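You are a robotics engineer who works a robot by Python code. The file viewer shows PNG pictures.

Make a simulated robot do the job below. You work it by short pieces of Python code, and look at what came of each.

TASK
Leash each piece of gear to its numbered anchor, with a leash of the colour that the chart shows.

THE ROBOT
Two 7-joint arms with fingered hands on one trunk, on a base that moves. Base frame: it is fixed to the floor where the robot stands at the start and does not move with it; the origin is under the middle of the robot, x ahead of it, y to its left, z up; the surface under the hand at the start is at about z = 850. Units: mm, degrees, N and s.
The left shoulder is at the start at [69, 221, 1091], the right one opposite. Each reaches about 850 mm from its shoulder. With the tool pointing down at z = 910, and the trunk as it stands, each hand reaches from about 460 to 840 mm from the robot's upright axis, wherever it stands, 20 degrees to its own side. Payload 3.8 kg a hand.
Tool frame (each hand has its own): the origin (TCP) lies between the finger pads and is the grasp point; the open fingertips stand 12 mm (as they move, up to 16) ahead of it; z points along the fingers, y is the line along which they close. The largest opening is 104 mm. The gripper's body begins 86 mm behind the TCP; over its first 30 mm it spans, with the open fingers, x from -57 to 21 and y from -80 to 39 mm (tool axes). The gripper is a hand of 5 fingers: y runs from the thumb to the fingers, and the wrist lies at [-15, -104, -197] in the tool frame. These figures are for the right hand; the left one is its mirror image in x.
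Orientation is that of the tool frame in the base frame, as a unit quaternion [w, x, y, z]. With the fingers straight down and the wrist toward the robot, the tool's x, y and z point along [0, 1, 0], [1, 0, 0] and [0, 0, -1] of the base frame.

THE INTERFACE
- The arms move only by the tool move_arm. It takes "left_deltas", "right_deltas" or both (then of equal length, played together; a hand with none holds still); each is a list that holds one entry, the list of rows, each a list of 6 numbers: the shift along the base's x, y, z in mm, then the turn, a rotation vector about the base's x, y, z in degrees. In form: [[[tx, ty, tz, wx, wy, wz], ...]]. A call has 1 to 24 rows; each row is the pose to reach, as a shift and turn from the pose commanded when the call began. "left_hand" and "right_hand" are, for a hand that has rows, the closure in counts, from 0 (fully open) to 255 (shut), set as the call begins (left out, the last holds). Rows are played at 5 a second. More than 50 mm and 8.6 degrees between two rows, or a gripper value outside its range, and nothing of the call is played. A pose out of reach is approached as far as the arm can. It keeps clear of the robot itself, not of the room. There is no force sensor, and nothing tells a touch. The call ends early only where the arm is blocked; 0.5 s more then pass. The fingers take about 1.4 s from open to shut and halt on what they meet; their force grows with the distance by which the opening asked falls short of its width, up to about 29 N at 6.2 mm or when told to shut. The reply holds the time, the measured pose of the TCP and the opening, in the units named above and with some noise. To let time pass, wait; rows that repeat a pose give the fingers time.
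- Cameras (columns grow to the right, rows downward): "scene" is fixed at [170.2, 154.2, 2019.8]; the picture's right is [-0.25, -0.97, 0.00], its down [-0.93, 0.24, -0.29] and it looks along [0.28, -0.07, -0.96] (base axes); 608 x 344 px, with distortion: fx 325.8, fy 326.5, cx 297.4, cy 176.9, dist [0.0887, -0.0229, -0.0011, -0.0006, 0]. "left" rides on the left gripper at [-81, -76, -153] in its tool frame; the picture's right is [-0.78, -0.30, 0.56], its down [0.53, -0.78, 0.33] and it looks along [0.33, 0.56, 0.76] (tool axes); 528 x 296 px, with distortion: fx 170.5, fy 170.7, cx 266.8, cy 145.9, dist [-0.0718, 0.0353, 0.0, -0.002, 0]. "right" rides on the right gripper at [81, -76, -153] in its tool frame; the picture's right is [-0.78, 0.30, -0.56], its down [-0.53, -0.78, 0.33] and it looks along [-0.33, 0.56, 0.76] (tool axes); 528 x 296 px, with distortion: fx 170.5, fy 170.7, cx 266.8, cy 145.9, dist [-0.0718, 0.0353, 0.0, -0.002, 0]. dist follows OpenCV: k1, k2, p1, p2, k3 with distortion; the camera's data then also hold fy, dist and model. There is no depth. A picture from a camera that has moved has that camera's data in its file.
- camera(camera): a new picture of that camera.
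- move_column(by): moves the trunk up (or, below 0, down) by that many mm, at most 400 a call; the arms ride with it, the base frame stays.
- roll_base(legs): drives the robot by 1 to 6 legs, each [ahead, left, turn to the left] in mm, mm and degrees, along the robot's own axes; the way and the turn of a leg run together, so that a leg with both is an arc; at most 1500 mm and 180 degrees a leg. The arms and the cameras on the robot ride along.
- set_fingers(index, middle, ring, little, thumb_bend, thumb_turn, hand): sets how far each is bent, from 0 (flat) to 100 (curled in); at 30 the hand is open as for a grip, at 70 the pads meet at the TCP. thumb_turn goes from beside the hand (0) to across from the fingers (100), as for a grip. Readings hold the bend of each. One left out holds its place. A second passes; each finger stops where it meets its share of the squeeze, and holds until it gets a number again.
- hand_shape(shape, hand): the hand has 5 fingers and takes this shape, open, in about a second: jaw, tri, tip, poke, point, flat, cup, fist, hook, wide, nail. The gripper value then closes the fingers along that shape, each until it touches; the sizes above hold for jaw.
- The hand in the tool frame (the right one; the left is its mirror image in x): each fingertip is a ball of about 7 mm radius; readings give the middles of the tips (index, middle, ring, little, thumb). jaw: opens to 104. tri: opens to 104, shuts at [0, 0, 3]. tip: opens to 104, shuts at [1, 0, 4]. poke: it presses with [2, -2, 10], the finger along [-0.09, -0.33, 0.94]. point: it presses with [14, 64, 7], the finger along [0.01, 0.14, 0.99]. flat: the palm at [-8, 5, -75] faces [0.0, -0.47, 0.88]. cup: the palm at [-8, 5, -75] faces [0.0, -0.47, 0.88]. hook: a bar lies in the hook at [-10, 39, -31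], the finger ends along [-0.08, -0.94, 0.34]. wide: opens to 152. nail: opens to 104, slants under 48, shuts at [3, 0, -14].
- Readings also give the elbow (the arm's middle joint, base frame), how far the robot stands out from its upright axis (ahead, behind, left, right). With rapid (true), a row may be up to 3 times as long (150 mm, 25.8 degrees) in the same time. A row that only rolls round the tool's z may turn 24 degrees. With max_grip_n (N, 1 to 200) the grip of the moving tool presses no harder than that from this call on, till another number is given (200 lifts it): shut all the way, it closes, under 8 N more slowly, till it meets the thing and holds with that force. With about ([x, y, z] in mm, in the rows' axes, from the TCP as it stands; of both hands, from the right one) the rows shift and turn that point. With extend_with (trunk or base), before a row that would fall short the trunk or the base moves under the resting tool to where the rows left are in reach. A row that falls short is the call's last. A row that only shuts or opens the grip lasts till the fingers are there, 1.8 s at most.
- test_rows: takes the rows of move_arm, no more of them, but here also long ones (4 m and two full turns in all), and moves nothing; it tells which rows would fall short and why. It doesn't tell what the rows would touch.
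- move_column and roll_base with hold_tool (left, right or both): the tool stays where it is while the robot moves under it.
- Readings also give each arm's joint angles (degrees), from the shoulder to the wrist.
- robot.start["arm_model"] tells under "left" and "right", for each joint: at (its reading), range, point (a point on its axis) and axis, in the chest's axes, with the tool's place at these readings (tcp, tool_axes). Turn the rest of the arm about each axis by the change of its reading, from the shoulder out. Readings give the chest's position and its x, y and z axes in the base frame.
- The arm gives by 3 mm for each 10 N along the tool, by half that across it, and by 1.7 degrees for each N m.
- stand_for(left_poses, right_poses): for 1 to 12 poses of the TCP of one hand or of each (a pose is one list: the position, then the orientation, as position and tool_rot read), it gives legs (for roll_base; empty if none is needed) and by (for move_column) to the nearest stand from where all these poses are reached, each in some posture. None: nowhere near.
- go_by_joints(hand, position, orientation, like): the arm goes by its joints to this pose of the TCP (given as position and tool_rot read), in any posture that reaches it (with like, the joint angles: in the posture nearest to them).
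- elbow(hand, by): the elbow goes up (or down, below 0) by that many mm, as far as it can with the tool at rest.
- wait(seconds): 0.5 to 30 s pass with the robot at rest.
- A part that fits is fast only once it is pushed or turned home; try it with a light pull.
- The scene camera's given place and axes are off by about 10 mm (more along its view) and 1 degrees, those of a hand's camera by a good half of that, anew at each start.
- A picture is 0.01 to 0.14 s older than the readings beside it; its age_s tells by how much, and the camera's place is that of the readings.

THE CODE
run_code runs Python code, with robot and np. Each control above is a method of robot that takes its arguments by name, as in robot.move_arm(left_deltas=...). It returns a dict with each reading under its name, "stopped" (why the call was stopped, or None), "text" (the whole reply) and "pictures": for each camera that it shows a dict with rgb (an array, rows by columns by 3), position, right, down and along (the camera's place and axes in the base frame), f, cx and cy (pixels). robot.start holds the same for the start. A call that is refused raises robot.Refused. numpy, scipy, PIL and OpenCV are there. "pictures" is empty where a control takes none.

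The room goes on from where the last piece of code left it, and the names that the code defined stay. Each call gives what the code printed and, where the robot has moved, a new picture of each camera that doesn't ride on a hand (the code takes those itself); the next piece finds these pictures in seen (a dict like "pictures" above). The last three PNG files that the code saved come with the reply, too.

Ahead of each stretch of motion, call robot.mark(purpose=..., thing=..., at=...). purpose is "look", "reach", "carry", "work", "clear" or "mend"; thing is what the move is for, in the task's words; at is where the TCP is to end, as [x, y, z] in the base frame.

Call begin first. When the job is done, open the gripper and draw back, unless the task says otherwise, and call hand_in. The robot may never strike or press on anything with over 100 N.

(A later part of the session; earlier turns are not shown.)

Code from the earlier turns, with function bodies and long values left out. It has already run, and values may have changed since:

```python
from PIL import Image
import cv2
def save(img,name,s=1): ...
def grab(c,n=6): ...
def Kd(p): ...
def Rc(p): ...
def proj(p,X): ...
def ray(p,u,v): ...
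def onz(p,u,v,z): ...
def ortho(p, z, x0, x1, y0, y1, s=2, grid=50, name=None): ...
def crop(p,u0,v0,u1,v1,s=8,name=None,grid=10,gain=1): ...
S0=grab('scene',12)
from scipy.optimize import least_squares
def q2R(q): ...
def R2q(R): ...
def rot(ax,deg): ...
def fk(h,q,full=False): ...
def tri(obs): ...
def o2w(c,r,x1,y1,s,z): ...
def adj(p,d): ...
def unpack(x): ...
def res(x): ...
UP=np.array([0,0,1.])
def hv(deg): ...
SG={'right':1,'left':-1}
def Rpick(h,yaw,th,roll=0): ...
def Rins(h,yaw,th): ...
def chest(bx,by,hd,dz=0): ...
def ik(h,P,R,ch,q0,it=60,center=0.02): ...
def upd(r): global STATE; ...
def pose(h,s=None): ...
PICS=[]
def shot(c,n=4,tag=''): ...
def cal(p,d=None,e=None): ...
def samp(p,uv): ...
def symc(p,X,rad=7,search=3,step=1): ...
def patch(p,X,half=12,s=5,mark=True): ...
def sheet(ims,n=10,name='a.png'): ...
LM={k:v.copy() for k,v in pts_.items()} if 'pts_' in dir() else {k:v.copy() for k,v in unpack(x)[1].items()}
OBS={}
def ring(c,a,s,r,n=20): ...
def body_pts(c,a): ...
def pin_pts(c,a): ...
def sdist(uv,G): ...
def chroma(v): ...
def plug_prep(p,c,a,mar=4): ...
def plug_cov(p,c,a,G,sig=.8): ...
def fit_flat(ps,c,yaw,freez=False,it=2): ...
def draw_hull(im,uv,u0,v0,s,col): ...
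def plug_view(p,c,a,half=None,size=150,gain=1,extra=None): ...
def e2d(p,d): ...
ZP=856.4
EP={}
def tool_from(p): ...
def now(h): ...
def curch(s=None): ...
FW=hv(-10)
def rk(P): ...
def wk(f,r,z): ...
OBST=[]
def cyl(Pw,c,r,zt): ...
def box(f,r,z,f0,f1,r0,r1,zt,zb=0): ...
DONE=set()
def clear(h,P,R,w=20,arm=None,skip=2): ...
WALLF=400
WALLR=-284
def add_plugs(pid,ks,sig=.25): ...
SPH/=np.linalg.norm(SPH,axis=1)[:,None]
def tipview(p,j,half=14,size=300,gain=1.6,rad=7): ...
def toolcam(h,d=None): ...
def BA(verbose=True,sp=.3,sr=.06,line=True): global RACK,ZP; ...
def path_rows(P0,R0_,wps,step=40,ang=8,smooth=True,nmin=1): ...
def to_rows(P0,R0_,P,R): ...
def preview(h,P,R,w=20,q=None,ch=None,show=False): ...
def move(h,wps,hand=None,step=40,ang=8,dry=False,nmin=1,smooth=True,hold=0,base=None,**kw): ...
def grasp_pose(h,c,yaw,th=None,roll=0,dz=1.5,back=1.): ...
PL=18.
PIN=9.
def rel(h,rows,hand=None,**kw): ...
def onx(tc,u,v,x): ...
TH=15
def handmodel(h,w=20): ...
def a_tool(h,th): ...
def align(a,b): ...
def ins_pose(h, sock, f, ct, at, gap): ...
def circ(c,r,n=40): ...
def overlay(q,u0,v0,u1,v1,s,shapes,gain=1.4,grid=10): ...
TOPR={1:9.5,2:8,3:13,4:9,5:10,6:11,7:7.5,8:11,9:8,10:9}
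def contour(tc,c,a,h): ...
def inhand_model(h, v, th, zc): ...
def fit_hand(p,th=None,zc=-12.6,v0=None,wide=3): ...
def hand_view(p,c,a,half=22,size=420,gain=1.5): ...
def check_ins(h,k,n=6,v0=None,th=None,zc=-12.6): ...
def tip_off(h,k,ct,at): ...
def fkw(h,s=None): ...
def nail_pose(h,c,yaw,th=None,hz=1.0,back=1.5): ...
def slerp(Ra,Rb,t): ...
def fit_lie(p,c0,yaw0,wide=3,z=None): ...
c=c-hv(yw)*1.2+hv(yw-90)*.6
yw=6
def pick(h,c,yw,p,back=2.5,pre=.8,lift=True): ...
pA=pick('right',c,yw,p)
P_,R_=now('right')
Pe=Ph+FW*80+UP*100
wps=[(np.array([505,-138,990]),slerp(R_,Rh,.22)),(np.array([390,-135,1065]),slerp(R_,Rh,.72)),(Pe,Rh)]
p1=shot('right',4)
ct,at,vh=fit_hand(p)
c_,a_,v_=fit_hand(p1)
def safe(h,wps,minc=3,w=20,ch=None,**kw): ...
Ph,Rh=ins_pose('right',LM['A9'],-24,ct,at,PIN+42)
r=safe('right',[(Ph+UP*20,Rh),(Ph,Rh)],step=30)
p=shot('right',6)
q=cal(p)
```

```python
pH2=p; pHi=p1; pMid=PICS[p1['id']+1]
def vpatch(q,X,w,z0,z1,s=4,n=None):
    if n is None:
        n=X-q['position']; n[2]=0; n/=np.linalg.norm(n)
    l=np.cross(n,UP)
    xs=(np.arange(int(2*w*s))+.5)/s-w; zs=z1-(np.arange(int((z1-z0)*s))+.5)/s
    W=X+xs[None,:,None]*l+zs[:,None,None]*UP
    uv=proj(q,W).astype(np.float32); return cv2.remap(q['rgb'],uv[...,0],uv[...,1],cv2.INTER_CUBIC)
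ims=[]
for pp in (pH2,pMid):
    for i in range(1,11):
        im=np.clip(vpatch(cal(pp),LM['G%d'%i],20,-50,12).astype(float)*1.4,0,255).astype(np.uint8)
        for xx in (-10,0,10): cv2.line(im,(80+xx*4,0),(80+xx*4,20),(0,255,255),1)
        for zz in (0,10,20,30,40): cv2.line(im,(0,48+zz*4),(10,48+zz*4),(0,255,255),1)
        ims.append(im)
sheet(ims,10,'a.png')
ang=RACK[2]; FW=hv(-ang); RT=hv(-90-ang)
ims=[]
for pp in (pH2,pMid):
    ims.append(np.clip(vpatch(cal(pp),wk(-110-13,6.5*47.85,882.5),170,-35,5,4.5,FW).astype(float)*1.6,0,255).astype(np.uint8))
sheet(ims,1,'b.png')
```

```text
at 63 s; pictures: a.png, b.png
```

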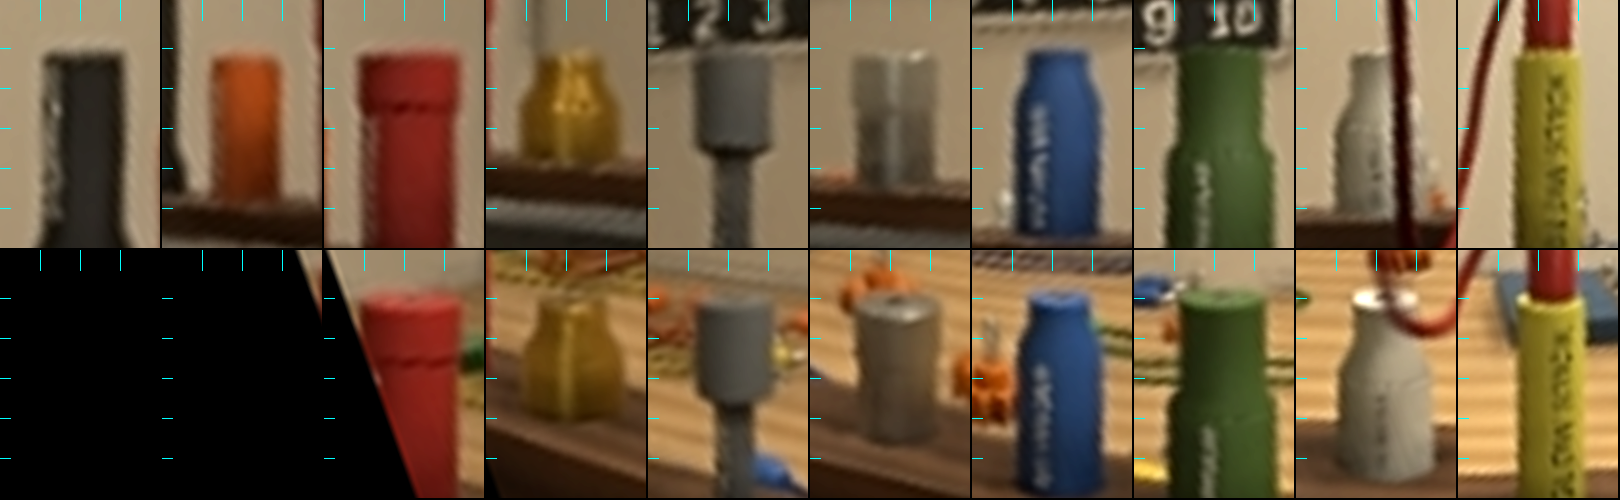

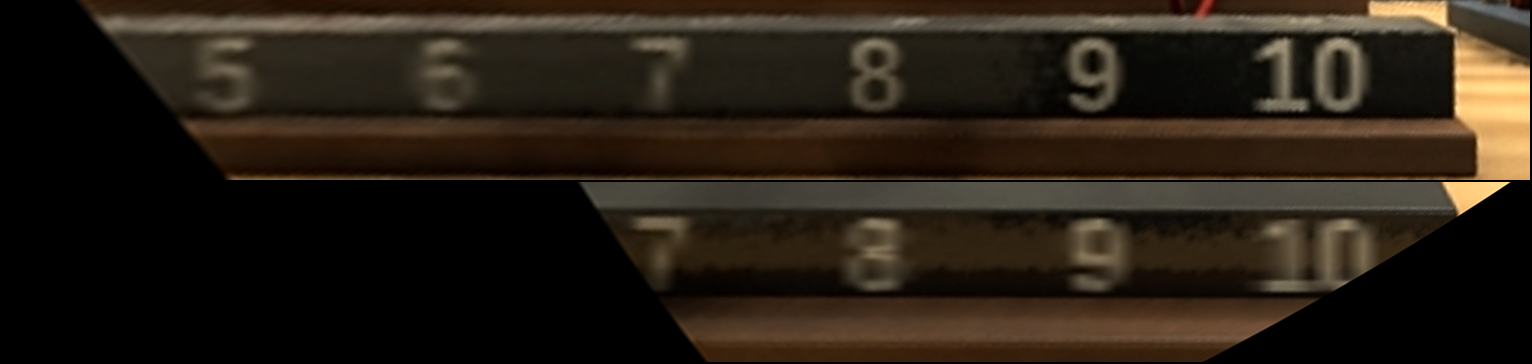

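```python
TOPR={1:10,2:8.5,3:12.5,4:8,5:9.5,6:10.5,7:7.5,8:10.5,9:7.5,10:8.2}; TOPH={1:18,2:18,3:11,4:4.5,5:18,6:12,7:4,8:18,9:6,10:18}
GR=[10,8.5,12.5,12.5,9.5,10.5,10.5,11,9,8.2]
from scipy.ndimage import gaussian_filter1d
def inimg(q,X,m=4):
    uv=proj(q,X); H,W=q['rgb'].shape[:2]; c=(np.asarray(X)-q['position'])@Rc(q).T
    return np.all((uv[...,0]>m)&(uv[...,0]<W-m)&(uv[...,1]>m)&(uv[...,1]<H-m)&(np.hypot(c[...,0],c[...,1])<2.2*c[...,2]))
def handmask(q,X):
    tc=toolcam(q['cam']); S=handmodel(q['cam'],14)[:-5]; uv=proj(q,X)
    c=(S[:,:3]-tc['position'])@Rc(tc).T; ok=c[:,2]>20
    d=np.linalg.norm(proj(tc,S[ok,:3])-uv,axis=1)-S[ok,3]*170/c[ok,2]*1.1
    return d.min()<7
def peak(xs,y):
    i=int(np.argmax(y))
    if i==0 or i==len(y)-1: return None
    return xs[i]+(xs[1]-xs[0])*.5*(y[i-1]-y[i+1])/(y[i-1]-2*y[i]+y[i+1]-1e-9)
def meas_gear(q,i,rng=3):
    X=LM['G%d'%i]; n=X-q['position']; el=n[2]/np.hypot(*n[:2]); n[2]=0; D=np.linalg.norm(n); n/=D; l=np.cross(n,UP); r=TOPR[i]
    if not inimg(q,np.array([X+l*(r+3),X-l*(r+3),X-UP*10])) or handmask(q,X) or abs(el)>.6: return None
    qq={'rgb':q['rgb'],'fl':np.sqrt(q['rgb'].astype(np.float32))*16}; e=max(.7,D/170*.7)
    def grad(W,d): return np.linalg.norm(samp(qq,proj(q,W+e*d))-samp(qq,proj(q,W-e*d)),axis=-1)
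    xs=np.arange(-rng,rng+.01,.2); zs=np.linspace(-1.5,-TOPH[i],8)
    W=X+xs[:,None,None]*l+zs[None,:,None]*UP
    y=np.tanh(grad(W+r*l,l)/60).mean(1)+np.tanh(grad(W-r*l,l)/60).mean(1); dx=peak(xs,gaussian_filter1d(y,2))
    if dx is None or y.max()<.35: return None
    cs=np.linspace(-.75,.75,9)*r; off=np.sqrt(r*r-cs**2)*abs(el)
    if 'G%d'%i in DONE and el<0: off=-off
    W=X+(dx+cs)[None,:,None]*l+(xs[:,None]+off[None])[...,None]*UP
    y=np.tanh(grad(W,UP)/60).mean(1); dz=peak(xs,gaussian_filter1d(y,2))
    if dz is None or y.max()<.2: return None
    return proj(q,X+dx*l+dz*UP)
for i in range(1,11): LM['N%d'%i]=wk(-123,(i-1)*RACK[3],RACK[5]-10.5)
def meas_digit(q,i):
    X=LM['N%d'%i].copy(); w=16 if i==10 else 10
    n=X-q['position']; 
    if not inimg(q,np.array([X+RT*a*w+UP*b*9 for a in(-1,1) for b in (-1,1)]),1) or handmask(q,X) or (n@FW)/np.linalg.norm(n)<.45: return None
    for it in range(3):
        xs=np.arange(-w,w+.1,.4); zs=np.arange(-8.6,8.7,.4); W=X+xs[None,:,None]*RT+zs[:,None,None]*UP
        v=samp(q,proj(q,W)).mean(-1); bg=np.percentile(v,25); top=np.percentile(v,92)
        if top-bg<15: return None
        m=np.clip((v-bg)/(top-bg)-.3,0,.45); X=(W*m[...,None]).sum((0,1))/m.sum()
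    return proj(q,X)
def meas_ring(q,k):
    X=LM[k]; n=X-q['position']
    if k in DONE or not inimg(q,X,10) or handmask(q,X) or -n[2]/np.linalg.norm(n)<.3 or np.linalg.norm(n)>330: return None
    uv,c_,Xn=symc(q,X,5.5,3,1); return uv if c_<.2 else None
def measure(p):
    q=cal(p); o={}
    for i in range(1,11):
        for k,uv,s in (('G%d'%i,meas_gear(q,i),.3),('N%d'%i,meas_digit(q,i),.3),('A%d'%i,meas_ring(q,'A%d'%i),.3)):
            if uv is not None: o[k]=(uv,np.hypot(s,.15*170/np.linalg.norm(LM[k]-q['position'])))
    return o
for pp in PICS:
    if pp['cam']=='right' and pp['id'] in (18,20,21,26,28,pHi['id'],pMid['id'],pH2['id']):
        o=measure(pp); q=cal(pp); print(pp['id'],{k:(v[0]-proj(q,LM[k])).round(1).tolist() for k,v in o.items()})
        for k,v in o.items(): OBS[(pp['id'],k)]=v
```

```text
18 {'G7': [-1.1, -0.5], 'G8': [-0.9, -0.5], 'G9': [-2.0, -2.0], 'G10': [-0.3, -0.6], 'A10': [1.3, 0.1]}
20 {'G7': [-0.2, 0.6], 'G8': [0.3, 0.7], 'G9': [-0.4, 0.4], 'G10': [-1.1, 0.3], 'A10': [-1.0, 2.3]}
21 {'G7': [1.3, 1.1], 'G8': [1.4, 1.4], 'G9': [-1.2, 0.5], 'G10': [-1.6, 0.9], 'A10': [-6.1, 1.5]}
26 {'G7': [-0.2, -0.3], 'G8': [-1.0, 0.0], 'G9': [0.8, 0.6], 'N10': [-9.7, -1.2]}
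28 {'G7': [0.4, 1.7], 'G8': [0.6, 2.3], 'G9': [-1.5, 1.2], 'G10': [0.2, 0.3], 'A10': [-5.7, 4.2]}
35 {'G4': [-0.7, -0.5], 'G5': [-0.7, -0.4], 'G6': [-0.3, -0.0], 'G7': [-0.3, -0.1], 'A7': [-1.8, -0.7], 'G8': [-0.5, 0.2], 'N8': [4.2, 1.3], 'A8': [-2.1, -0.3], 'G9': [0.0, 0.4], 'N9': [1.3, 1.5], 'A9': [-2.7, 0.2], 'G10': [-0.1, 1.4], 'A10': [-3.9, 1.3]}
36 {'G4': [0.5, 1.3], 'G6': [-0.9, 1.0], 'A7': [-1.1, 1.4], 'N8': [0.2, 1.4], 'A8': [-1.3, 1.6], 'G9': [-0.1, 1.3], 'N9': [-1.1, 2.4], 'A9': [-1.7, 2.1], 'A10': [-2.7, 2.8]}
37 {'G1': [-0.9, -0.1], 'G3': [-1.4, 0.1], 'G5': [0.2, 0.7], 'N6': [5.6, 2.7], 'G7': [-1.0, 0.5], 'N7': [7.0, 3.8], 'G8': [0.7, 1.2], 'N8': [2.7, 1.6], 'G9': [-1.5, 0.1], 'N9': [-1.4, 1.2], 'G10': [-1.2, 1.3], 'N10': [-3.0, 2.9]}
at 63 s; pictures: none, as the robot has not moved
```

```python
from scipy.ndimage import gaussian_filter
for k in [k for k in OBS if k[1][0]=='N']: del OBS[k]
# templates from the clean front view, digits 5..10
q=cal(pH2); TPL={}
DX=np.arange(-17,17.01,.4); DZ=np.arange(-8.8,8.81,.4)
def dpatch(q,X,xs,zs): return samp(q,proj(q,X+xs[None,:,None]*RT+zs[:,None,None]*UP)).mean(-1)
def make_tpl(q,i,X):
    w=15 if i==10 else 9; xs=DX[np.abs(DX)<=w]; v=dpatch(q,X,xs,DZ); TPL[i]=(xs,v)
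def meas_digit(q,i,rng=4):
    if i not in TPL: return None
    X=LM['N%d'%i]; xs,t=TPL[i]; n=X-q['position']
    if not inimg(q,np.array([X+RT*a*xs[-1]+UP*b*9 for a in(-1,1) for b in (-1,1)]),2) or handmask(q,X) or (n@FW)/np.linalg.norm(n)<.5: return None
    m=int(rng/.4); x2=np.arange(-m,len(xs)+m)*.4+xs[0]; z2=np.arange(-m,len(DZ)+m)*.4+DZ[0]
    r=cv2.matchTemplate(dpatch(q,X,x2,z2).astype(np.float32),t.astype(np.float32),cv2.TM_CCOEFF_NORMED)
    a,b=np.unravel_index(r.argmax(),r.shape); g=np.arange(-m,m+1)*.4
    dx,dz=peak(g,r[a]),peak(g,r[:,b])
    if r.max()<.7 or dx is None or dz is None: return None
    return proj(q,X+dx*RT+dz*UP)
for i in range(5,11):
    X=wk(-123,(i-1)*RACK[3]+.8,RACK[5]-11.9); make_tpl(q,i,X); LM['N%d'%i]=X-RT*.8+UP*1.5
for i in range(1,5): del LM['N%d'%i]
sheet([cv2.resize(np.repeat(np.clip(TPL[i][1][::-1,:,None]*2,0,255),3,2).astype(np.uint8),None,fx=2,fy=2) for i in range(5,11)],6)
for pid in (18,20,21,26,28,35,36,37):
    q=cal(PICS[pid])
    for i in range(5,11):
        uv=meas_digit(q,i)
        if uv is not None: OBS[(pid,'N%d'%i)]=(uv,.3); print(pid,i,(uv-proj(q,LM['N%d'%i])).round(1),end='; ')
for k in [k for k in OBS if k[1] in('N5','N6','N7','N10') and sum(b==k[1] for a,b in OBS)<2]: del OBS[k]
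BA(sp=1.0,sr=.12)
print({k:np.round(np.r_[rk(LM[k]),LM[k][2]],1).tolist() for k in LM if k[0]=='N'}); print({i:EP[i].round(2).tolist() for i in EP})
```

```text
21 10 [-11.7  -5.7]; 26 10 [-6.4 -7.1]; 35 8 [-3.6 -2.3]; 35 9 [-5.3 -0.7]; 36 8 [-2.   0.2]; 36 9 [-3.2  1.4]; 37 6 [-1.4 -0.1]; 37 7 [-1.6 -0.1]; 37 8 [-1.8  0.1]; 37 9 [-2.1  0.2]; 37 10 [-2.4  0.4]; scene [ 6.377  2.34  10.774 -0.242  0.92   0.024] sd [3.36 3.02 1.9  0.15 0.17 0.09]
left [ 7.53   1.178 -7.197  0.202  0.052  0.067] sd [0.6  0.63 0.86 0.12 0.13 0.11]
right [ 1.679  1.777  4.644  0.182  0.174 -0.534] sd [0.43 0.46 0.61 0.08 0.08 0.08]
ZP 856.63 0.67 rack [438.117 280.173  10.318  47.934 109.954 881.639] [0.64 0.75 0.08 0.08 0.21 0.53]
rms {0: 0.21, 1: 0.12, 2: 0.17, 3: 0.15, 4: 0.14, 6: 0.16, 8: 0.1, 18: 0.5, 20: 0.28, 21: 0.55, 26: 0.73, 28: 0.68, 35: 0.28, 36: 0.24, 37: 0.43}
bad [(26, 'G9', [-1.6, -0.7]), (28, 'G10', [-0.8, 1.5])]
Gz [936.5, 917.3, 930.4, 907.6, 935.5, 913.6, 927.0, 937.5, 920.8, 933.7]
EP max [2.151 1.355 0.845 0.151 0.142 0.242] tips [[-0.4, 0.2], [0.2, 0.0], [-0.1, 0.1], [0.7, -0.3]]
{'N5': [-122.8, 191.5, 872.1], 'N6': [-122.8, 239.4, 872.1], 'N7': [-122.8, 287.2, 872.1], 'N8': [-123.4, 335.0, 871.2], 'N9': [-123.6, 383.3, 871.4], 'N10': [-124.2, 430.8, 871.5]}
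{1: [-0.22, -0.06, 0.05, 0.0, 0.06, 0.02], 2: [0.1, -0.77, 0.2, 0.0, 0.02, 0.06], 3: [-0.07, 0.54, 0.45, 0.03, 0.01, -0.01], 4: [0.03, -0.01, -0.61, 0.02, -0.07, -0.08], 6: [0.47, -0.08, -0.37, -0.04, -0.02, -0.01], 8: [0.27, -0.02, 0.19, -0.0, 0.07, 0.08], 18: [-2.15, -1.35, 0.84, 0.15, -0.07, -0.11], 20: [-1.06, -0.22, -0.44, 0.07, -0.04, 0.02], 21: [0.57, 0.42, 0.4, -0.06, 0.1, 0.24], 26: [0.35, -0.63, 0.04, -0.02, -0.03, -0.07], 28: [0.19, 0.92, 0.08, -0.06, 0.14, 0.08], 35: [1.06, -0.27, -0.49, 0.03, -0.06, -0.14], 36: [0.69, 1.08, -0.59, -0.1, 0.02, -0.02], 37: [-0.21, 0.53, 0.37, -0.02, -0.07, -0.04]}
at 63 s; pictures: a.png
```

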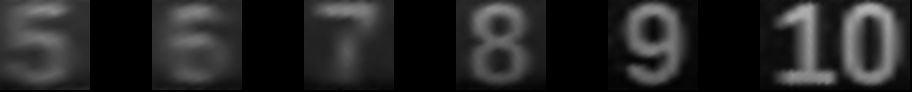

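```python
for i in (5,6,7): LM['N%d'%i]=wk(-123.6,(i-1)*RACK[3]-.2,871.4)
def measure(p):
    q=cal(p); o={}
    for i in range(1,11):
        for k,uv,s in (('G%d'%i,meas_gear(q,i),.45),('N%d'%i,meas_digit(q,i),.25),('A%d'%i,meas_ring(q,'A%d'%i),.3)):
            if uv is not None: o[k]=(uv,np.hypot(s,.25*170/np.linalg.norm(LM[k]-q['position'])))
    return o
def locate(p,verbose=True):
    h=p['cam']; o=measure(p); P0,R0_=tool_from(p); s_=p['state']
    pri=np.mean([P0,np.array(s_[h+'_position']),fkw(h,s_)[0]],0)-P0
    if not o: e=np.r_[pri,0,0,0]; rms=0
    else:
        X=np.array([LM[k] for k in o]); UV=np.array([o[k][0] for k in o]); SI=np.array([o[k][1] for k in o])[:,None]
        def f(e):
            r=((proj(cal(p,None,e),X)-UV)/SI).ravel(); r=np.sign(r)*np.sqrt(2*2*np.log1p(r*r/2/2)*2)
            return np.r_[r,(e[:3]-pri)/1.2,e[3:]/.13]
        e=least_squares(f,np.r_[pri,0,0,0]).x; rms=np.sqrt(((proj(cal(p,None,e),X)-UV)**2).mean())
    q=cal(p,None,e); tc=toolcam(h); R=Rc(q).T@Rc(tc); P=q['position']-R@tc['position']
    if verbose: print('locate n',len(o),'rms %.2f'%rms,'shift',(P-P0).round(1),'prior',pri.round(1))
    p['loc']=(P,R,q); p['meas']=o
    return P,R,q
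def check_ins(h,k,n=5,v0=None,fixed=None,size=520,half=26):
    p=shot(h,n); P_,R_,q=locate(p)
    c,a,v=fit_hand(p,v0=v0,wide=3 if v0 is None else 1.5)
    if fixed is not None: print('free fit',v.round(1)); v=np.array(fixed,float); c,a=inhand_model(h,v,TH,-12.6)
    tip=P_+R_@(c+a*(PL/2+PIN)); d=tip-LM[k]; los=LM[k]-q['position']; los[2]=0; los/=np.linalg.norm(los); lat=np.cross(UP,los)
    aw=R_@a
    print(k,'fit',v.round(1),'tip-sock: depth %.1f left %.1f up %.1f'%(d@los,d@lat,d[2]),'lean depth %.1f left %.1f'%(np.degrees(aw@los),np.degrees(aw@lat)))
    m=proj(q,P_+R_@(c+a*8)); s=size/2/half; u0,v0_=m-half
    sh=[(circ(LM[k],3.1),(255,255,0)),(np.array([LM[k],LM[k]-UP*20]),(255,255,0))]+([(circ(LM[k],TOPR[int(k[1:])]),(0,255,0))] if k[0]=='G' else [(np.array([LM[k]-FW*13.6+RT*t for t in (-25,0,25)]),(0,255,0))])
    im=overlay(q,u0,v0_,u0+2*half+1e-6,v0_+2*half+1e-6,s,sh,grid=0,gain=1.7)
    for uv in contour(toolcam(h),c,a,h)[0]: cv2.circle(im,tuple(np.round((uv-[u0,v0_])*s).astype(int)),1,(0,255,255),-1)
    return p,c,a,v,im
P_,R_,q=locate(pH2); ct,at,vh=fit_hand(pH2,v0=vh,wide=1.5); print(vh)
vh=np.array([5.3,-1.7,-4.5]); ct,at=inhand_model('right',vh,TH,-12.6)
Pi,Ri=ins_pose('right',LM['A9'],-24,ct,at,PIN+3.5)
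r=move('right',[(Pi+UP*12,Ri),(Pi,Ri)],step=12,ang=3,base=(P_,R_))
p,c_,a_,v_,im=check_ins('right','A9',v0=vh); sheet([im])
```

```text
locate n 12 rms 0.39 shift [-0.5  0.6  0.6] prior [ 0.2  1.1 -0.7]
[ 5.466 -1.078 -2.162]
right at [275.1 -82.5 903.6] err [ 0.8 -1.  -1.6] [-0.1 -0.1  0.1] w 6.6 q [115, 38, -128, 135, -15, -71, 40] t 64.1
["right joints allow a turn about the tool's z of: [190.0, -200.0]"]
locate n 8 rms 0.13 shift [-0.8  1.2  1.4] prior [ 0.4  1.3 -0.5]
A9 fit [ 5.1 -1.2 -2. ] tip-sock: depth 0.7 left 1.4 up 3.6 lean depth 1.2 left 2.3
at 64 s; pictures: scene, a.png
```

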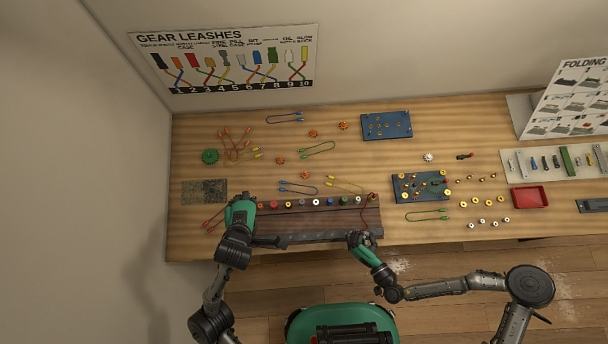

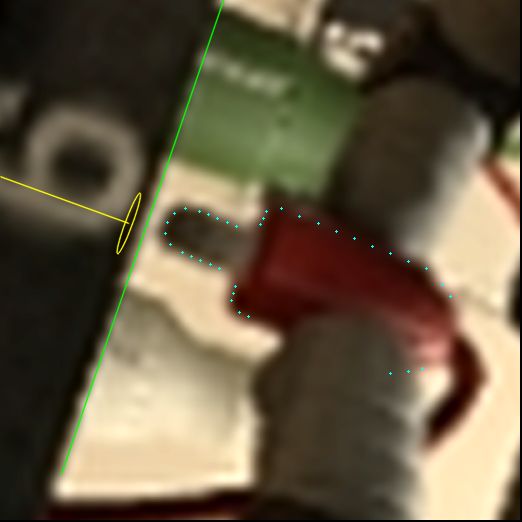

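```python
def enter(h,k,p,c,a,depth=4.5,lead=1.):
    P_,R_,q=p['loc']; d=P_+R_@(c+a*(PL/2+PIN))-LM[k]
    robot.mark(purpose='work',thing='leash plug into '+NAME[k],at=(P_-d-UP*PIN).round(0).tolist())
    zs=[max(d[2]*.5,1.5),0,-depth/2,-depth] if d[2]<7 else [d[2]*.55,2.5,0,-depth/2,-depth]
    return rel(h,[[-d[0],-d[1],z-d[2]] for z in zs])
NAME={'G%d'%(i+1):n for i,n in enumerate(['torch','whistle','match case','compass','fire steel','pill case','bit holder','monocular','oil bottle','glow stick'])}
NAME.update({'A%d'%i:'anchor %d'%i for i in range(1,11)})
vh=v_; r=enter('right','A9',p,c_,a_)
p,c2,a2,v2,im=check_ins('right','A9',v0=vh,fixed=vh); sheet([im])
```

```text
right at [274.3 -81.8 897.4] moved [-0.8  0.7 -6.2] [0.1 0.2 0.1] w 6.8 tips [3.8, 9.1, -13.8] [2.0, -12.9, -14.9] t 65.4
locate n 12 rms 0.19 shift [-1.   0.4 -0. ] prior [ 0.2  1.  -0.2]
free fit [ 2.  -1.  -5.9]
A9 fit [ 5.1 -1.2 -2. ] tip-sock: depth -0.3 left 1.3 up -4.0 lean depth 1.1 left 2.3
at 65 s; pictures: scene, a.png
```

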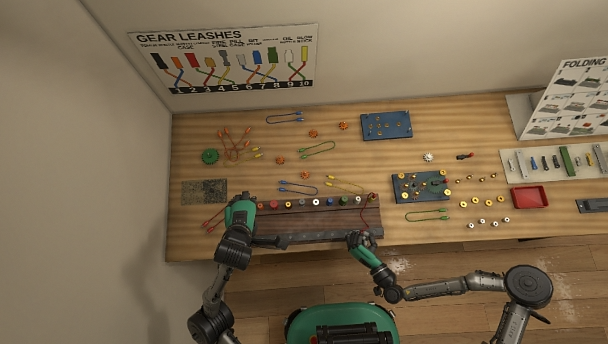

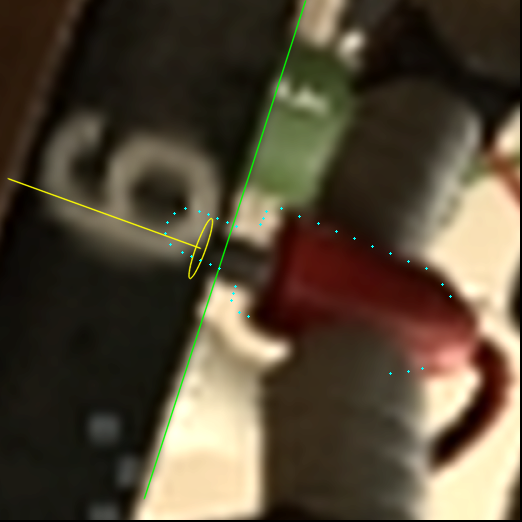

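```python
pprev=p
r=rel('right',[[0,0,0],[0,0,0],[0,0,-2],[0,0,-4],[0,0,-6]],max_grip_n=24)
p=shot('right',5); P_,R_,q=locate(p); print(P_)
sheet([crop(pp,240,145,300,205,9,gain=2,grid=5) for pp in (pprev,p)],2)
```

```text
right at [274.6 -81.8 892.4] moved [ 0.3  0.1 -5. ] [ 0.  -0.3 -0.1] w 4.8 tips [3.6, 8.0, -14.4] [1.0, -10.7, -16.8] t 67.0
locate n 7 rms 0.12 shift [-0.7  1.1  1.8] prior [0.9 1.  0.6]
[273.923 -80.651 894.211]
at 67 s; pictures: scene, a.png
```

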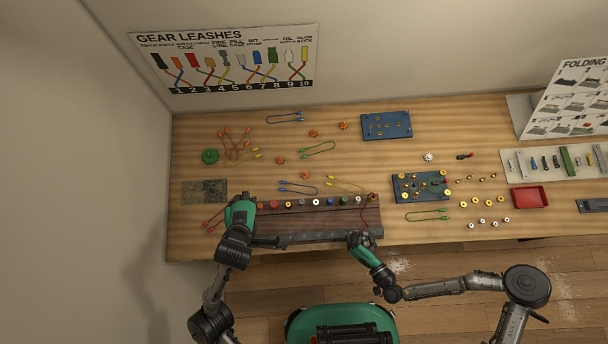

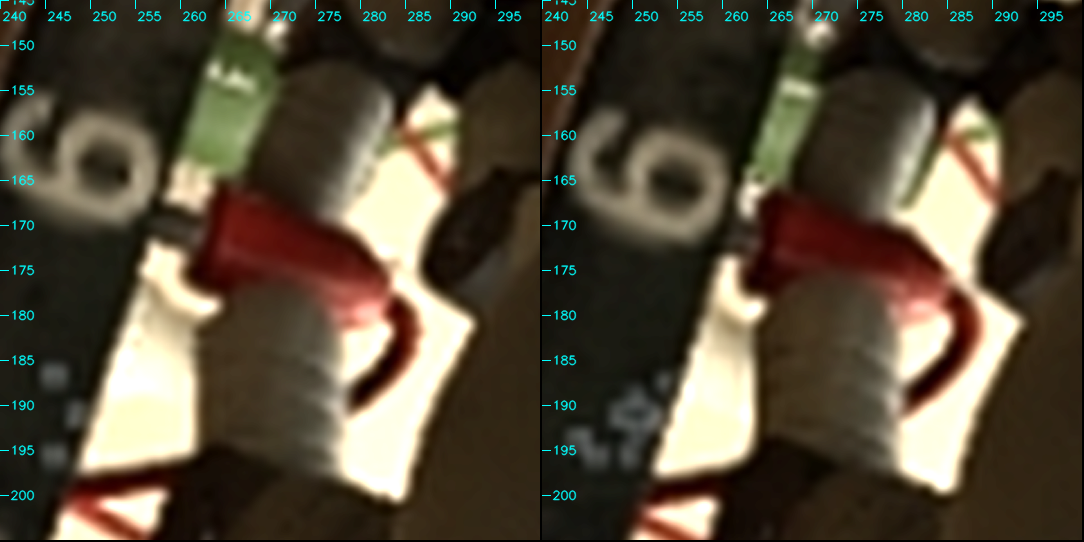

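```python
pprev=p
r=rel('right',[[0,0,-2.5],[0,0,-5],[0,0,-7.5]])
p=shot('right',5); P_,R_,q=locate(p); print(P_)
def seat_view(p,k,size=520,half=26):
    P_,R_,q=p['loc']; g=LM[k]; m=proj(q,g+UP*10); s=size/2/half; u0,v0_=m-half
    im=crop(q,u0,v0_,u0+2*half+1e-6,v0_+2*half+1e-6,s,grid=0,gain=2); ov=im.copy()
    draw_hull(ov,proj(q,body_pts(g+UP*PL/2,-UP)),u0,v0_,s,(0,255,255)); return cv2.addWeighted(im,.5,ov,.5,0)
sheet([seat_view(pp,'A9') for pp in (pprev,p)],2)
```

```text
right at [274.7 -81.2 887.1] moved [ 0.2  0.6 -5.3] [-0.  -0.2  0.1] w 4.5 tips [3.6, 8.0, -14.4] [0.0, -10.8, -16.2] t 68.0
locate n 8 rms 0.46 shift [-0.2  0.2  1.3] prior [1.  0.3 0.4]
[274.577 -80.967 888.381]
at 68 s; pictures: scene, a.png
```

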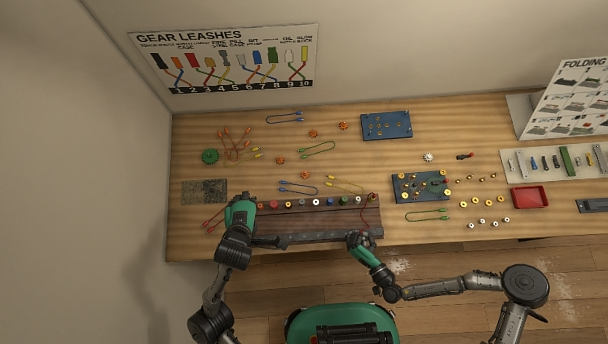

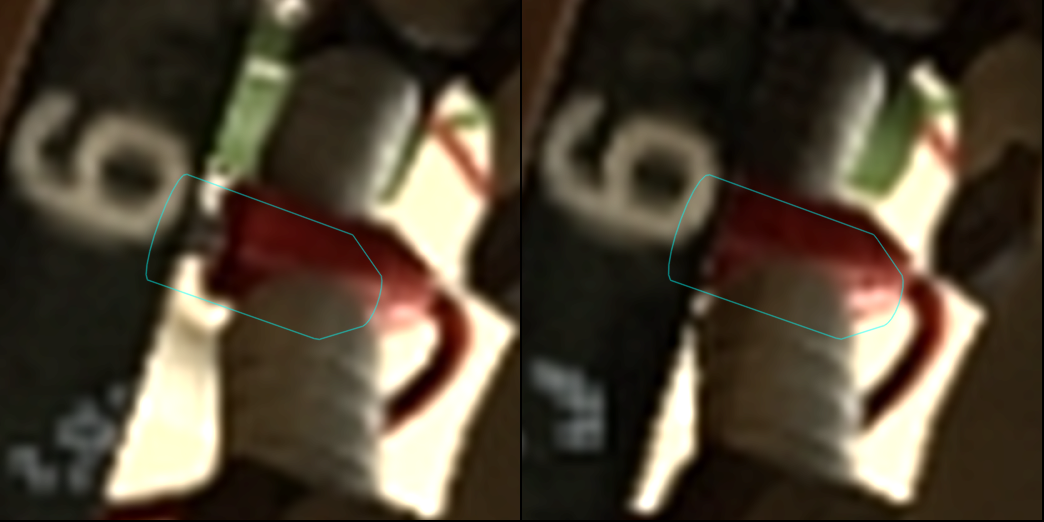

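```python
pprev=p
r=rel('right',[[0,-.5,-2.5]])
p=shot('right',5); P_,R_,q=locate(p); print(P_)
locate(PICS[29]); 
sheet([seat_view(PICS[29],'G10',450,20),seat_view(pprev,'A9',450,20),seat_view(p,'A9',450,20)],3)
```

```text
right at [274.4 -80.8 887.2] moved [-0.3  0.4  0. ] [ 0.2 -0.1 -0. ] w 4.5 tips [3.6, 8.0, -14.4] [0.0, -10.8, -16.2] t 68.6
locate n 10 rms 0.17 shift [-0.4 -0.5  0.8] prior [ 0.1  0.4 -0.1]
[274.034 -81.374 887.966]
locate n 4 rms 0.29 shift [-1.3  0.5  0.8] prior [ 0.5  1.1 -0.1]
at 69 s; pictures: scene, a.png
```

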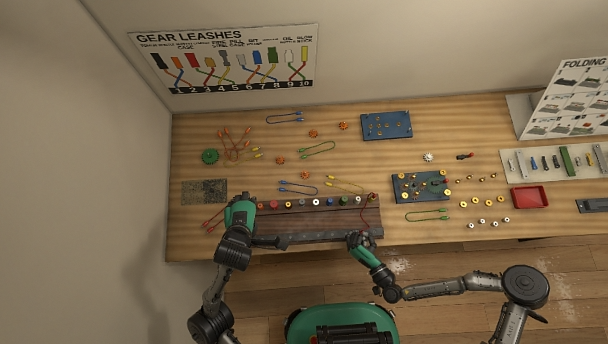

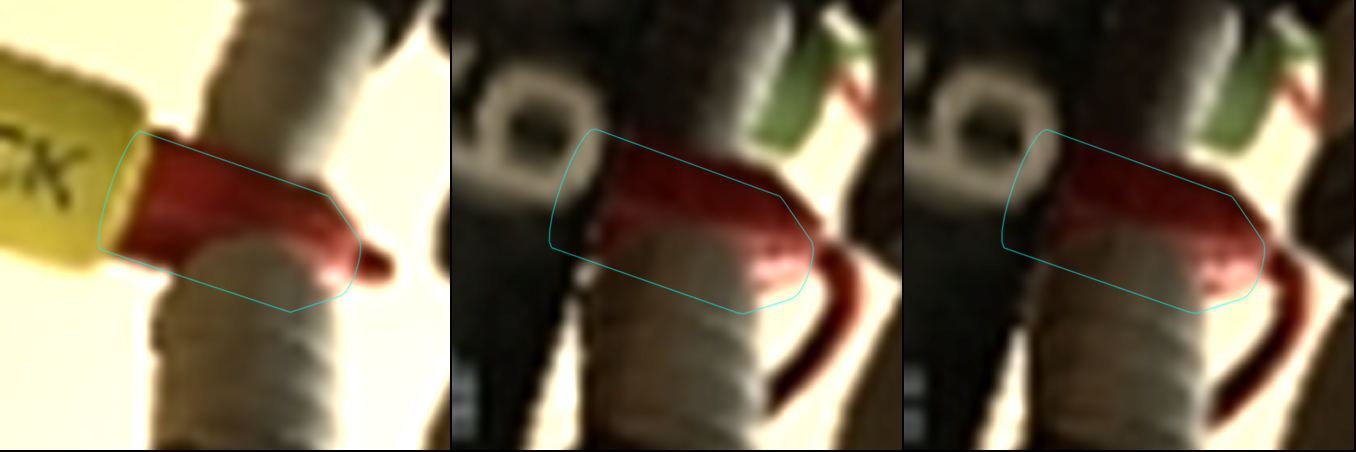

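```python
r=rel('right',[[0,0,5],[0,0,9.5]])
p=shot('right',5); P_,R_,q=locate(p); print(P_); DONE.add('A9')
sheet([seat_view(p,'A9',400,20)],3)
S=shot('scene',8)
for k in ('g1a','g1b','y1a','y1b','b1a','b1b'): print(k,LM[k].round(1),np.round(rk(LM[k])))
```

```text
right at [274.7 -83.3 889.9] moved [ 0.3 -2.4  2.7] [-0.2  0.5 -0.2] w 4.5 tips [3.6, 8.0, -14.4] [3.0, -12.3, -16.3] t 69.5
locate n 9 rms 0.18 shift [-0.7  1.   0.4] prior [ 0.4  0.3 -0.9]
[274.057 -82.236 890.313]
g1a [612.8  41.2 856.7] [215. 204.]
g1b [585.2  38.9 856.6] [188. 211.]
y1a [482.4 -38.3 856.6] [101. 305.]
y1b [459.  -23.2 856.7] [ 75. 295.]
b1a [507.  136.9 856.8] [ 94. 129.]
b1b [482.  147.5 856.6] [ 67. 123.]
at 70 s; pictures: scene, a.png
```

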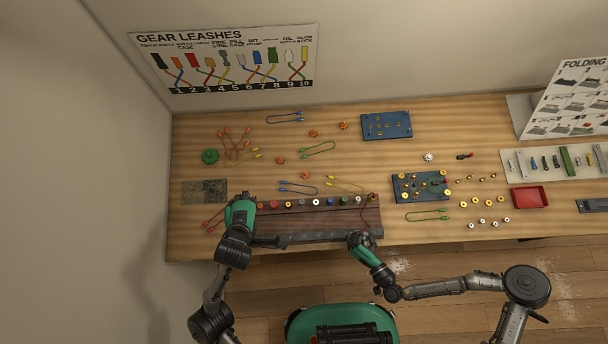

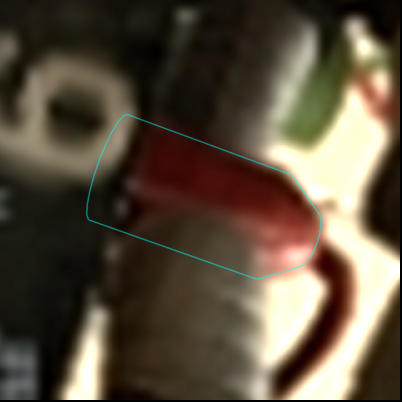

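```python
SHAPE={'right':'nail','left':'nail'}
GP={'nail':dict(th=15,zc=-12.6,tip=np.array([2.7,-.4,-14.6]),x0=4.5),'tip':dict(th=25,zc=5.6,tip=np.array([.6,-.3,3.6]),x0=3.)}
def handmodel(h,w=20,shape=None):
    S=[]; shape=shape or SHAPE[h]
    def cap(a,b,ra,rb,n=4):
        for t in np.linspace(0,1,n): S.append(np.r_[np.array(a)*(1-t)+np.array(b)*t,ra*(1-t)+rb*t])
    k=w/2+7
    if shape=='nail':
        cap((3,k-1.5,-14),(5,k+11.5,-20),7,8);cap((5,k+11.5,-20),(7,k*.9+29,-38),8,8.6);cap((7,k*.9+29,-38),(10,25,-78),8.6,12)
        cap((2.5,-k-1,-15),(2.5,-k-22,-16.7),7,9.3);cap((2.5,-k-22,-16.7),(2.5,-k*.55-39,-59),9.3,14);cap((2.5,-k*.55-39,-59),(0,-52,-95),14,22)
    else:
        cap((.6,k,4),(2,k+11,-9),7,8);cap((2,k+11,-9),(5,k*.7+27,-32),8,8.6);cap((5,k*.7+27,-32),(10,25,-78),8.6,12)
        cap((.6,-k,3),(1,-k-15,-12),7,9.3);cap((1,-k-15,-12),(2,-k*.5-33,-55),9.3,14);cap((2,-k*.5-33,-55),(0,-52,-95),14,22)
    for xx,zz in((-10.5,-23),(-27,-30),(-43,-40)):
        cap((xx,35,zz),(xx,9,zz-1),8.5,8.5,3);cap((xx,35,zz),(xx,28,-75),9,10,3)
    for xx in(-40,-18,4): cap((xx,20,-85),(xx,-58,-120),17,20)
    cap((-15,-60,-135),(-15,-104,-197),40,46,3); cap((-15,-104,-197),(-15,-104,-197),56,56,1)
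    cap((20,-80,-165),(81,-76,-153),10,10);S.append(np.r_[81,-76,-153,24])
    S=np.array(S); S[:,0]*=SG[h]; return S
PROF={1:[(0,10),(42,12)],2:[(0,8.5)],3:[(0,12.5)],4:[(0,8),(7,10.5),(11,12.5)],5:[(0,9.5)],6:[(0,10.5)],7:[(0,7.5),(6,9),(10,10.5)],8:[(0,10.5),(22,13)],9:[(0,7.5),(10,10),(16,12)],10:[(0,8.2)]}
def clear(h,P,R,w=20,arm=None,skip=2,ignore=()):
    S=handmodel(h,w); idx=np.arange(len(S)); 
    if skip: idx=np.delete(idx,[0,1,12,13])
    S=S[idx]; Pw=S[:,:3]@R.T+P; rad=S[:,3]
    if arm is not None:
        e,wr=arm[3],arm[5]; t=np.linspace(0,1,7)[:,None]
        Pw=np.vstack([Pw,e*(1-t)+wr*t]); rad=np.r_[rad,65,48,40,35,30,30,45]; idx=np.r_[idx,100+np.arange(7)]
    f,r=rk(Pw); z=Pw[:,2]; zt=ZP-5.5
    D={'table':box(f,r,z,-160,420,-300,2000,zt,zt-40),'wall':WALLF-f,'side':r-WALLR,'rail':box(f,r,z,-124,-96,-28,458,RACK[5]),'shelf':box(f,r,z,-22,22,-28,458,zt+29),'board':box(f,r,z,-132,22,-28,458,zt+10),
       'gearbox':box(f,r,z,-14,98,529,717,zt+65),'plate':box(f,r,z,235,346,442,628,zt+45)}
    for i in range(1,11):
        g=LM['G%d'%i]; D['G%d'%i]=np.min([cyl(Pw,g,rr,g[2]-dz) for dz,rr in PROF[i]],0)
    for k in DONE: D['plug'+k]=np.minimum(cyl(Pw,LM[k],5.5,LM[k][2]+20),cyl(Pw,LM[k],2,LM[k][2]+27))
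    for j,(ox,oy,orr,oz) in enumerate(OBST): D['ob%d'%j]=np.minimum(cyl(Pw,np.array([ox,oy]),orr,zt+18),cyl(Pw,np.array([ox,oy]),4,zt+38))
    out=sorted(((float((d-rad).min()),k,int(idx[(d-rad).argmin()])) for k,d in D.items() if k not in ignore))
    return [(round(a,1),k,j) for a,k,j in out[:3]]
S1=cal(S0); OBST=[]
for (u,v) in [(940,401),(1030,377),(840,480),(914,524),(525*1.2,391*1.2)]:
    X=onz(S1,(u+.5)/3-.5,(v+.5)/3-.5,ZP+6); OBST.append((X[0],X[1],18 if len(OBST)<4 else 32,0))
print(np.round(OBST))
def ins_pose(h,sock,f,ct,at,gap):
    R=Rins(h,f,GP[SHAPE[h]]['th']); R=align(R@at,-UP)@R
    return sock+UP*(gap+PL/2)-R@ct,R
def nominal(h):
    g=GP[SHAPE[h]]; return np.array([SG[h]*g['x0'],-1,g['zc']]),a_tool(h,g['th'])
def best_yaw(h,k,rng=range(-50,35,4),w=8):
    c,a=nominal(h); out=[]
    for f in rng:
        cl=clear(h,*ins_pose(h,LM[k],f,c,a,0),w,ignore=(k,'rail') if k[0]=='A' else (k,)); out.append((cl[0][0],f,cl[:2]))
    return max(out)
D0=set(DONE)
for h,k,a_ in [('right','G9','A10'),('right','G6','A8'),('right','G8','A7'),('right','G4','A3'),('left','G7','A6'),('left','G3','A5'),('left','G5','A4'),('left','G2','A1'),('left','G1','A2')]:
    for sh in ('nail','tip'):
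        SHAPE[h]=sh; print(h,k,sh,best_yaw(h,k))
    DONE|={k,a_}
DONE=set(D0); SHAPE={'right':'nail','left':'nail'}
```

```text
[[ 665.  -20.   18.    0.]
 [ 668. -139.   18.    0.]
 [ 592.  128.   18.    0.]
 [ 514.   53.   18.    0.]
 [ 671.  378.   32.    0.]]
right G9 nail (-0.3, -14, [(-0.3, 'G10', 15), (0.7, 'G8', 27)])
right G9 tip (9.6, -10, [(9.6, 'G8', 3), (10.6, 'G10', 15)])
right G6 nail (-1.8, -6, [(-1.8, 'G5', 27), (-1.0, 'G7', 15)])
right G6 tip (9.4, -6, [(9.4, 'G7', 15), (11.6, 'G5', 27)])
right G8 nail (14.7, -50, [(14.7, 'G7', 6), (20.9, 'plugG9', 15)])
right G8 tip (22.8, -26, [(22.8, 'G7', 3), (23.8, 'plugG9', 14)])
right G4 nail (-4.6, -6, [(-4.6, 'G3', 27), (-3.0, 'G5', 15)])
right G4 tip (6.7, -6, [(6.7, 'G5', 15), (8.6, 'G3', 27)])
left G7 nail (1.9, -18, [(1.9, 'rail', 62), (2.3, 'plugG6', 15)])
left G7 tip (12.7, -18, [(12.7, 'plugG6', 15), (13.4, 'G8', 3)])
left G3 nail (13.6, -10, [(13.6, 'rail', 62), (13.9, 'plugG4', 5)])
left G3 tip (25.0, -22, [(25.0, 'plugG4', 2), (25.1, 'G2', 15)])
left G5 nail (10.7, -6, [(10.7, 'plugG4', 15), (11.4, 'plugG6', 6)])
left G5 tip (21.3, -14, [(21.3, 'plugG4', 15), (21.5, 'plugG6', 3)])
left G2 nail (-2.4, -6, [(-2.4, 'plugG3', 27), (-1.9, 'G1', 15)])
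left G2 tip (7.7, -10, [(7.7, 'G3', 3), (8.4, 'G1', 15)])
left G1 nail (28.0, -50, [(28.0, 'plugG2', 3), (32.9, 'table', 62)])
left G1 tip (32.4, -50, [(32.4, 'plugG2', 2), (36.4, 'side', 57)])
at 70 s; pictures: none, as the robot has not moved
```

```python
def grasp_pose(h,c,yaw,hz=1.0,back=2.5,roll=0,th=None):
    g=GP[SHAPE[h]]; R=Rpick(h,yaw,g['th'] if th is None else th,roll)
    return np.r_[(c-hv(yaw)*back)[:2],ZP+hz]-R@(g['tip']*[SG[h],1,1]),R
def release(h,w=22,up=40,back=16,unload=-2.5):
    P_,R_=now(h); f_=R_[:,2]*[1,1,0]; f_/=np.linalg.norm(f_)
    robot.mark(purpose='clear',thing='leash plug',at=(P_-f_*back+UP*up).round(0).tolist())
    return rel(h,[UP*unload,UP*unload,UP*unload,UP*unload,-f_*back*.45+UP*2,-f_*back+UP*up*.35,-f_*back+UP*up],hand=int(round(255*(1-w/104))))
r=release('right')
SHAPE['right']='tip'
robot.mark(purpose='reach',thing='green leash',at=LM['g1b'].round(0).tolist())
r=upd(robot.hand_shape(shape='tip',hand='right'))
Pg,Rg=grasp_pose('right',LM['g1b'],93.5,roll=2)
P_,R_=now('right'); D=125
Pe=Pg-FW*D+UP*125
wps=[(P_+FW*25+UP*75,slerp(R_,Rg,.15)),(P_*.4+Pe*.6+UP*75,slerp(R_,Rg,.6)),(Pe,Rg)]
r=safe('right',wps,w=100,hand=211)
r=upd(robot.roll_base(legs=[[D,0,0]])); print(r['robot x, y, heading'],now('right')[0])
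r=safe('right',[(Pg+UP*24,Rg)],step=28)
print(r['right_fingertips'])
p=shot('right',6)
c,yw=fit_lie(p,LM['g1b'],93.5); print(c,yw,LM['g1b'])
P_,R_=tool_from(p)
sheet([plug_view(cal(p),c,hv(yw),half=35,size=560,gain=1.6,extra=[P_+R_@np.array(r['right_fingertips'][j])+7*SPH for j in (0,4)])],1,'b.png')
```

```text
right at [260.8 -76.1 931.5] moved [-13.9   7.2  41.6] [ 0.  -0.   0.2] w 22.9 tips [2.4, 18.1, -13.9] [1.4, -18.7, -15.0] t 71.5
preview 14 (54.8, 'G5', 14) 13 0.0 [ 98.   4. -69.  58.  68. -60.  46.]
right at [460.7  55.7 985.5] err [-2.  -1.2 -0.1] [-0.1  0.4  0.4] w 17.6 q [103, 5, -80, 56, 78, -55, 47] t 75.8
["right joints allow a turn about the tool's z of: [50.0, -50.0]"]
[-96.9, 21.7, -9.8] [585.996  37.109 986.924]
preview 4 (29.1, 'ob3', 15) 3 0.0 [ 89.   6. -75.  59.  64. -50.  48.]
right at [585.4  33.8 882.7] err [-0.3 -0.6 -1.9] [-0.2  0.3  0.1] w 17.6 q [94, 7, -84, 58, 72, -46, 50] t 79.2
["right joints allow a turn about the tool's z of: [50.0, -50.0]"]
[[0.8, 15.4, 3.5], [-8.4, -4.1, -47.1], [-24.8, -7.1, -54.7], [-37.4, -7.7, -61.2], [0.8, -17.2, 3.1]]
[584.504  38.661 856.63 ] 98.1533529124107 [585.153  38.9   856.639]
at 79 s; pictures: scene, b.png
```

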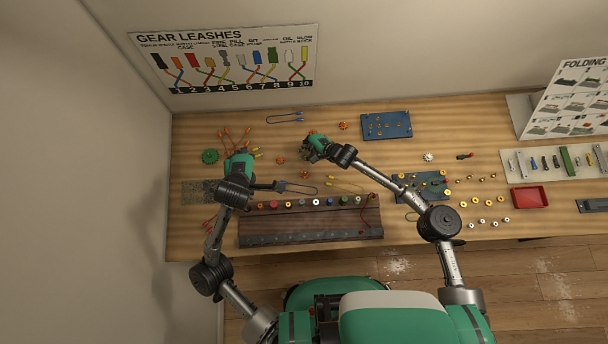

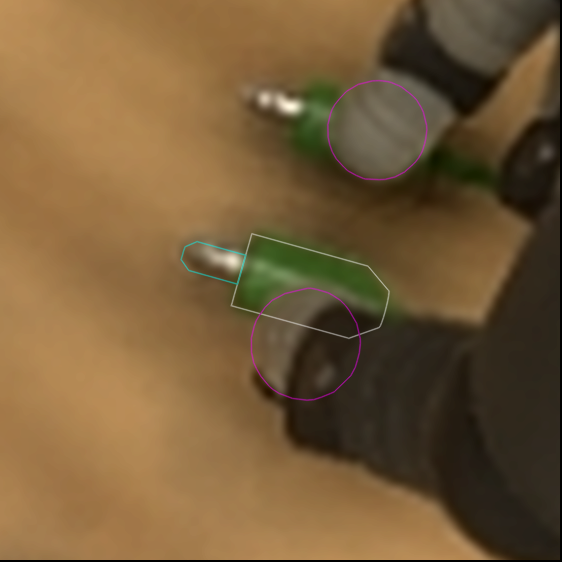

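```python
def pick(h,c,yw,p,back=2.5,pre=.6,roll=0,force=5,th=None):
    Pg,Rg=grasp_pose(h,c,yw,hz=1.5-pre,back=back,roll=roll,th=th); P_,R_=tool_from(p)
    P_=P_.copy(); P_[2]=np.mean([P_[2],p['state'][h+'_position'][2],fkw(h,p['state'])[0][2]+.3])
    r=move(h,[(Pg+UP*np.clip((P_[2]-Pg[2])*.55,3,14),Rg),(Pg+UP*3,Rg),(Pg,Rg)],step=6,ang=4,base=(P_,R_),smooth=False)
    p0=shot(h,2)
    r=rel(h,[[0,0,0]],hand=255,max_grip_n=force)
    return p0,shot(h,3)
def tipcrop(pp,s=7,gain=1.7):
    u0=232 if pp['cam']=='right' else 228
    return crop(pp,u0,145,u0+68,213,s,gain=gain,grid=0)
p0,pA=pick('right',c,94,p,roll=1)
sheet([tipcrop(pp) for pp in (p0,pA)],2)
```

```text
right at [585.1  34.2 862.8] err [0.1 0.1 2.3] [ 0.2 -0.2  0.1] w 17.8 q [92, 6, -84, 57, 72, -44, 48] t 80.3
["right joints allow a turn about the tool's z of: [50.0, -50.0]"]
right at [585.   34.6 862.9] moved [-0.2  0.3  0.1] [0. 0. 0.] w 5.2 tips [1.1, 9.6, 4.0] [0.5, -12.2, 3.0] t 81.6
at 82 s; pictures: scene, a.png
```

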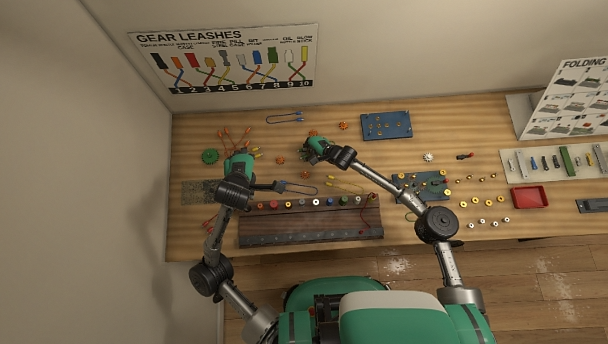

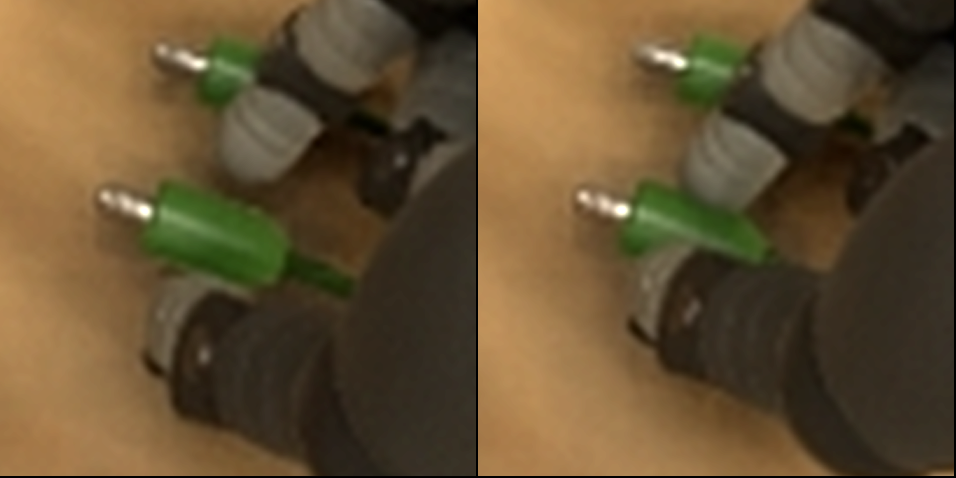

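```python
robot.mark(purpose='carry',thing='green leash to oil bottle',at=(LM['G9']+UP*45).round(0).tolist())
r=rel('right',[[0,0,z] for z in (5,12,20,30)])
p=shot('right',4)
sheet([tipcrop(pp) for pp in (pA,p)],2)
```

```text
right at [585.8  34.1 890.8] moved [ 0.8 -0.4 27.9] [-0.1  0.  -0.2] w 0.0 tips [0.5, 5.0, 4.0] [0.3, -5.5, 2.8] t 83.0
at 83 s; pictures: scene, a.png
```

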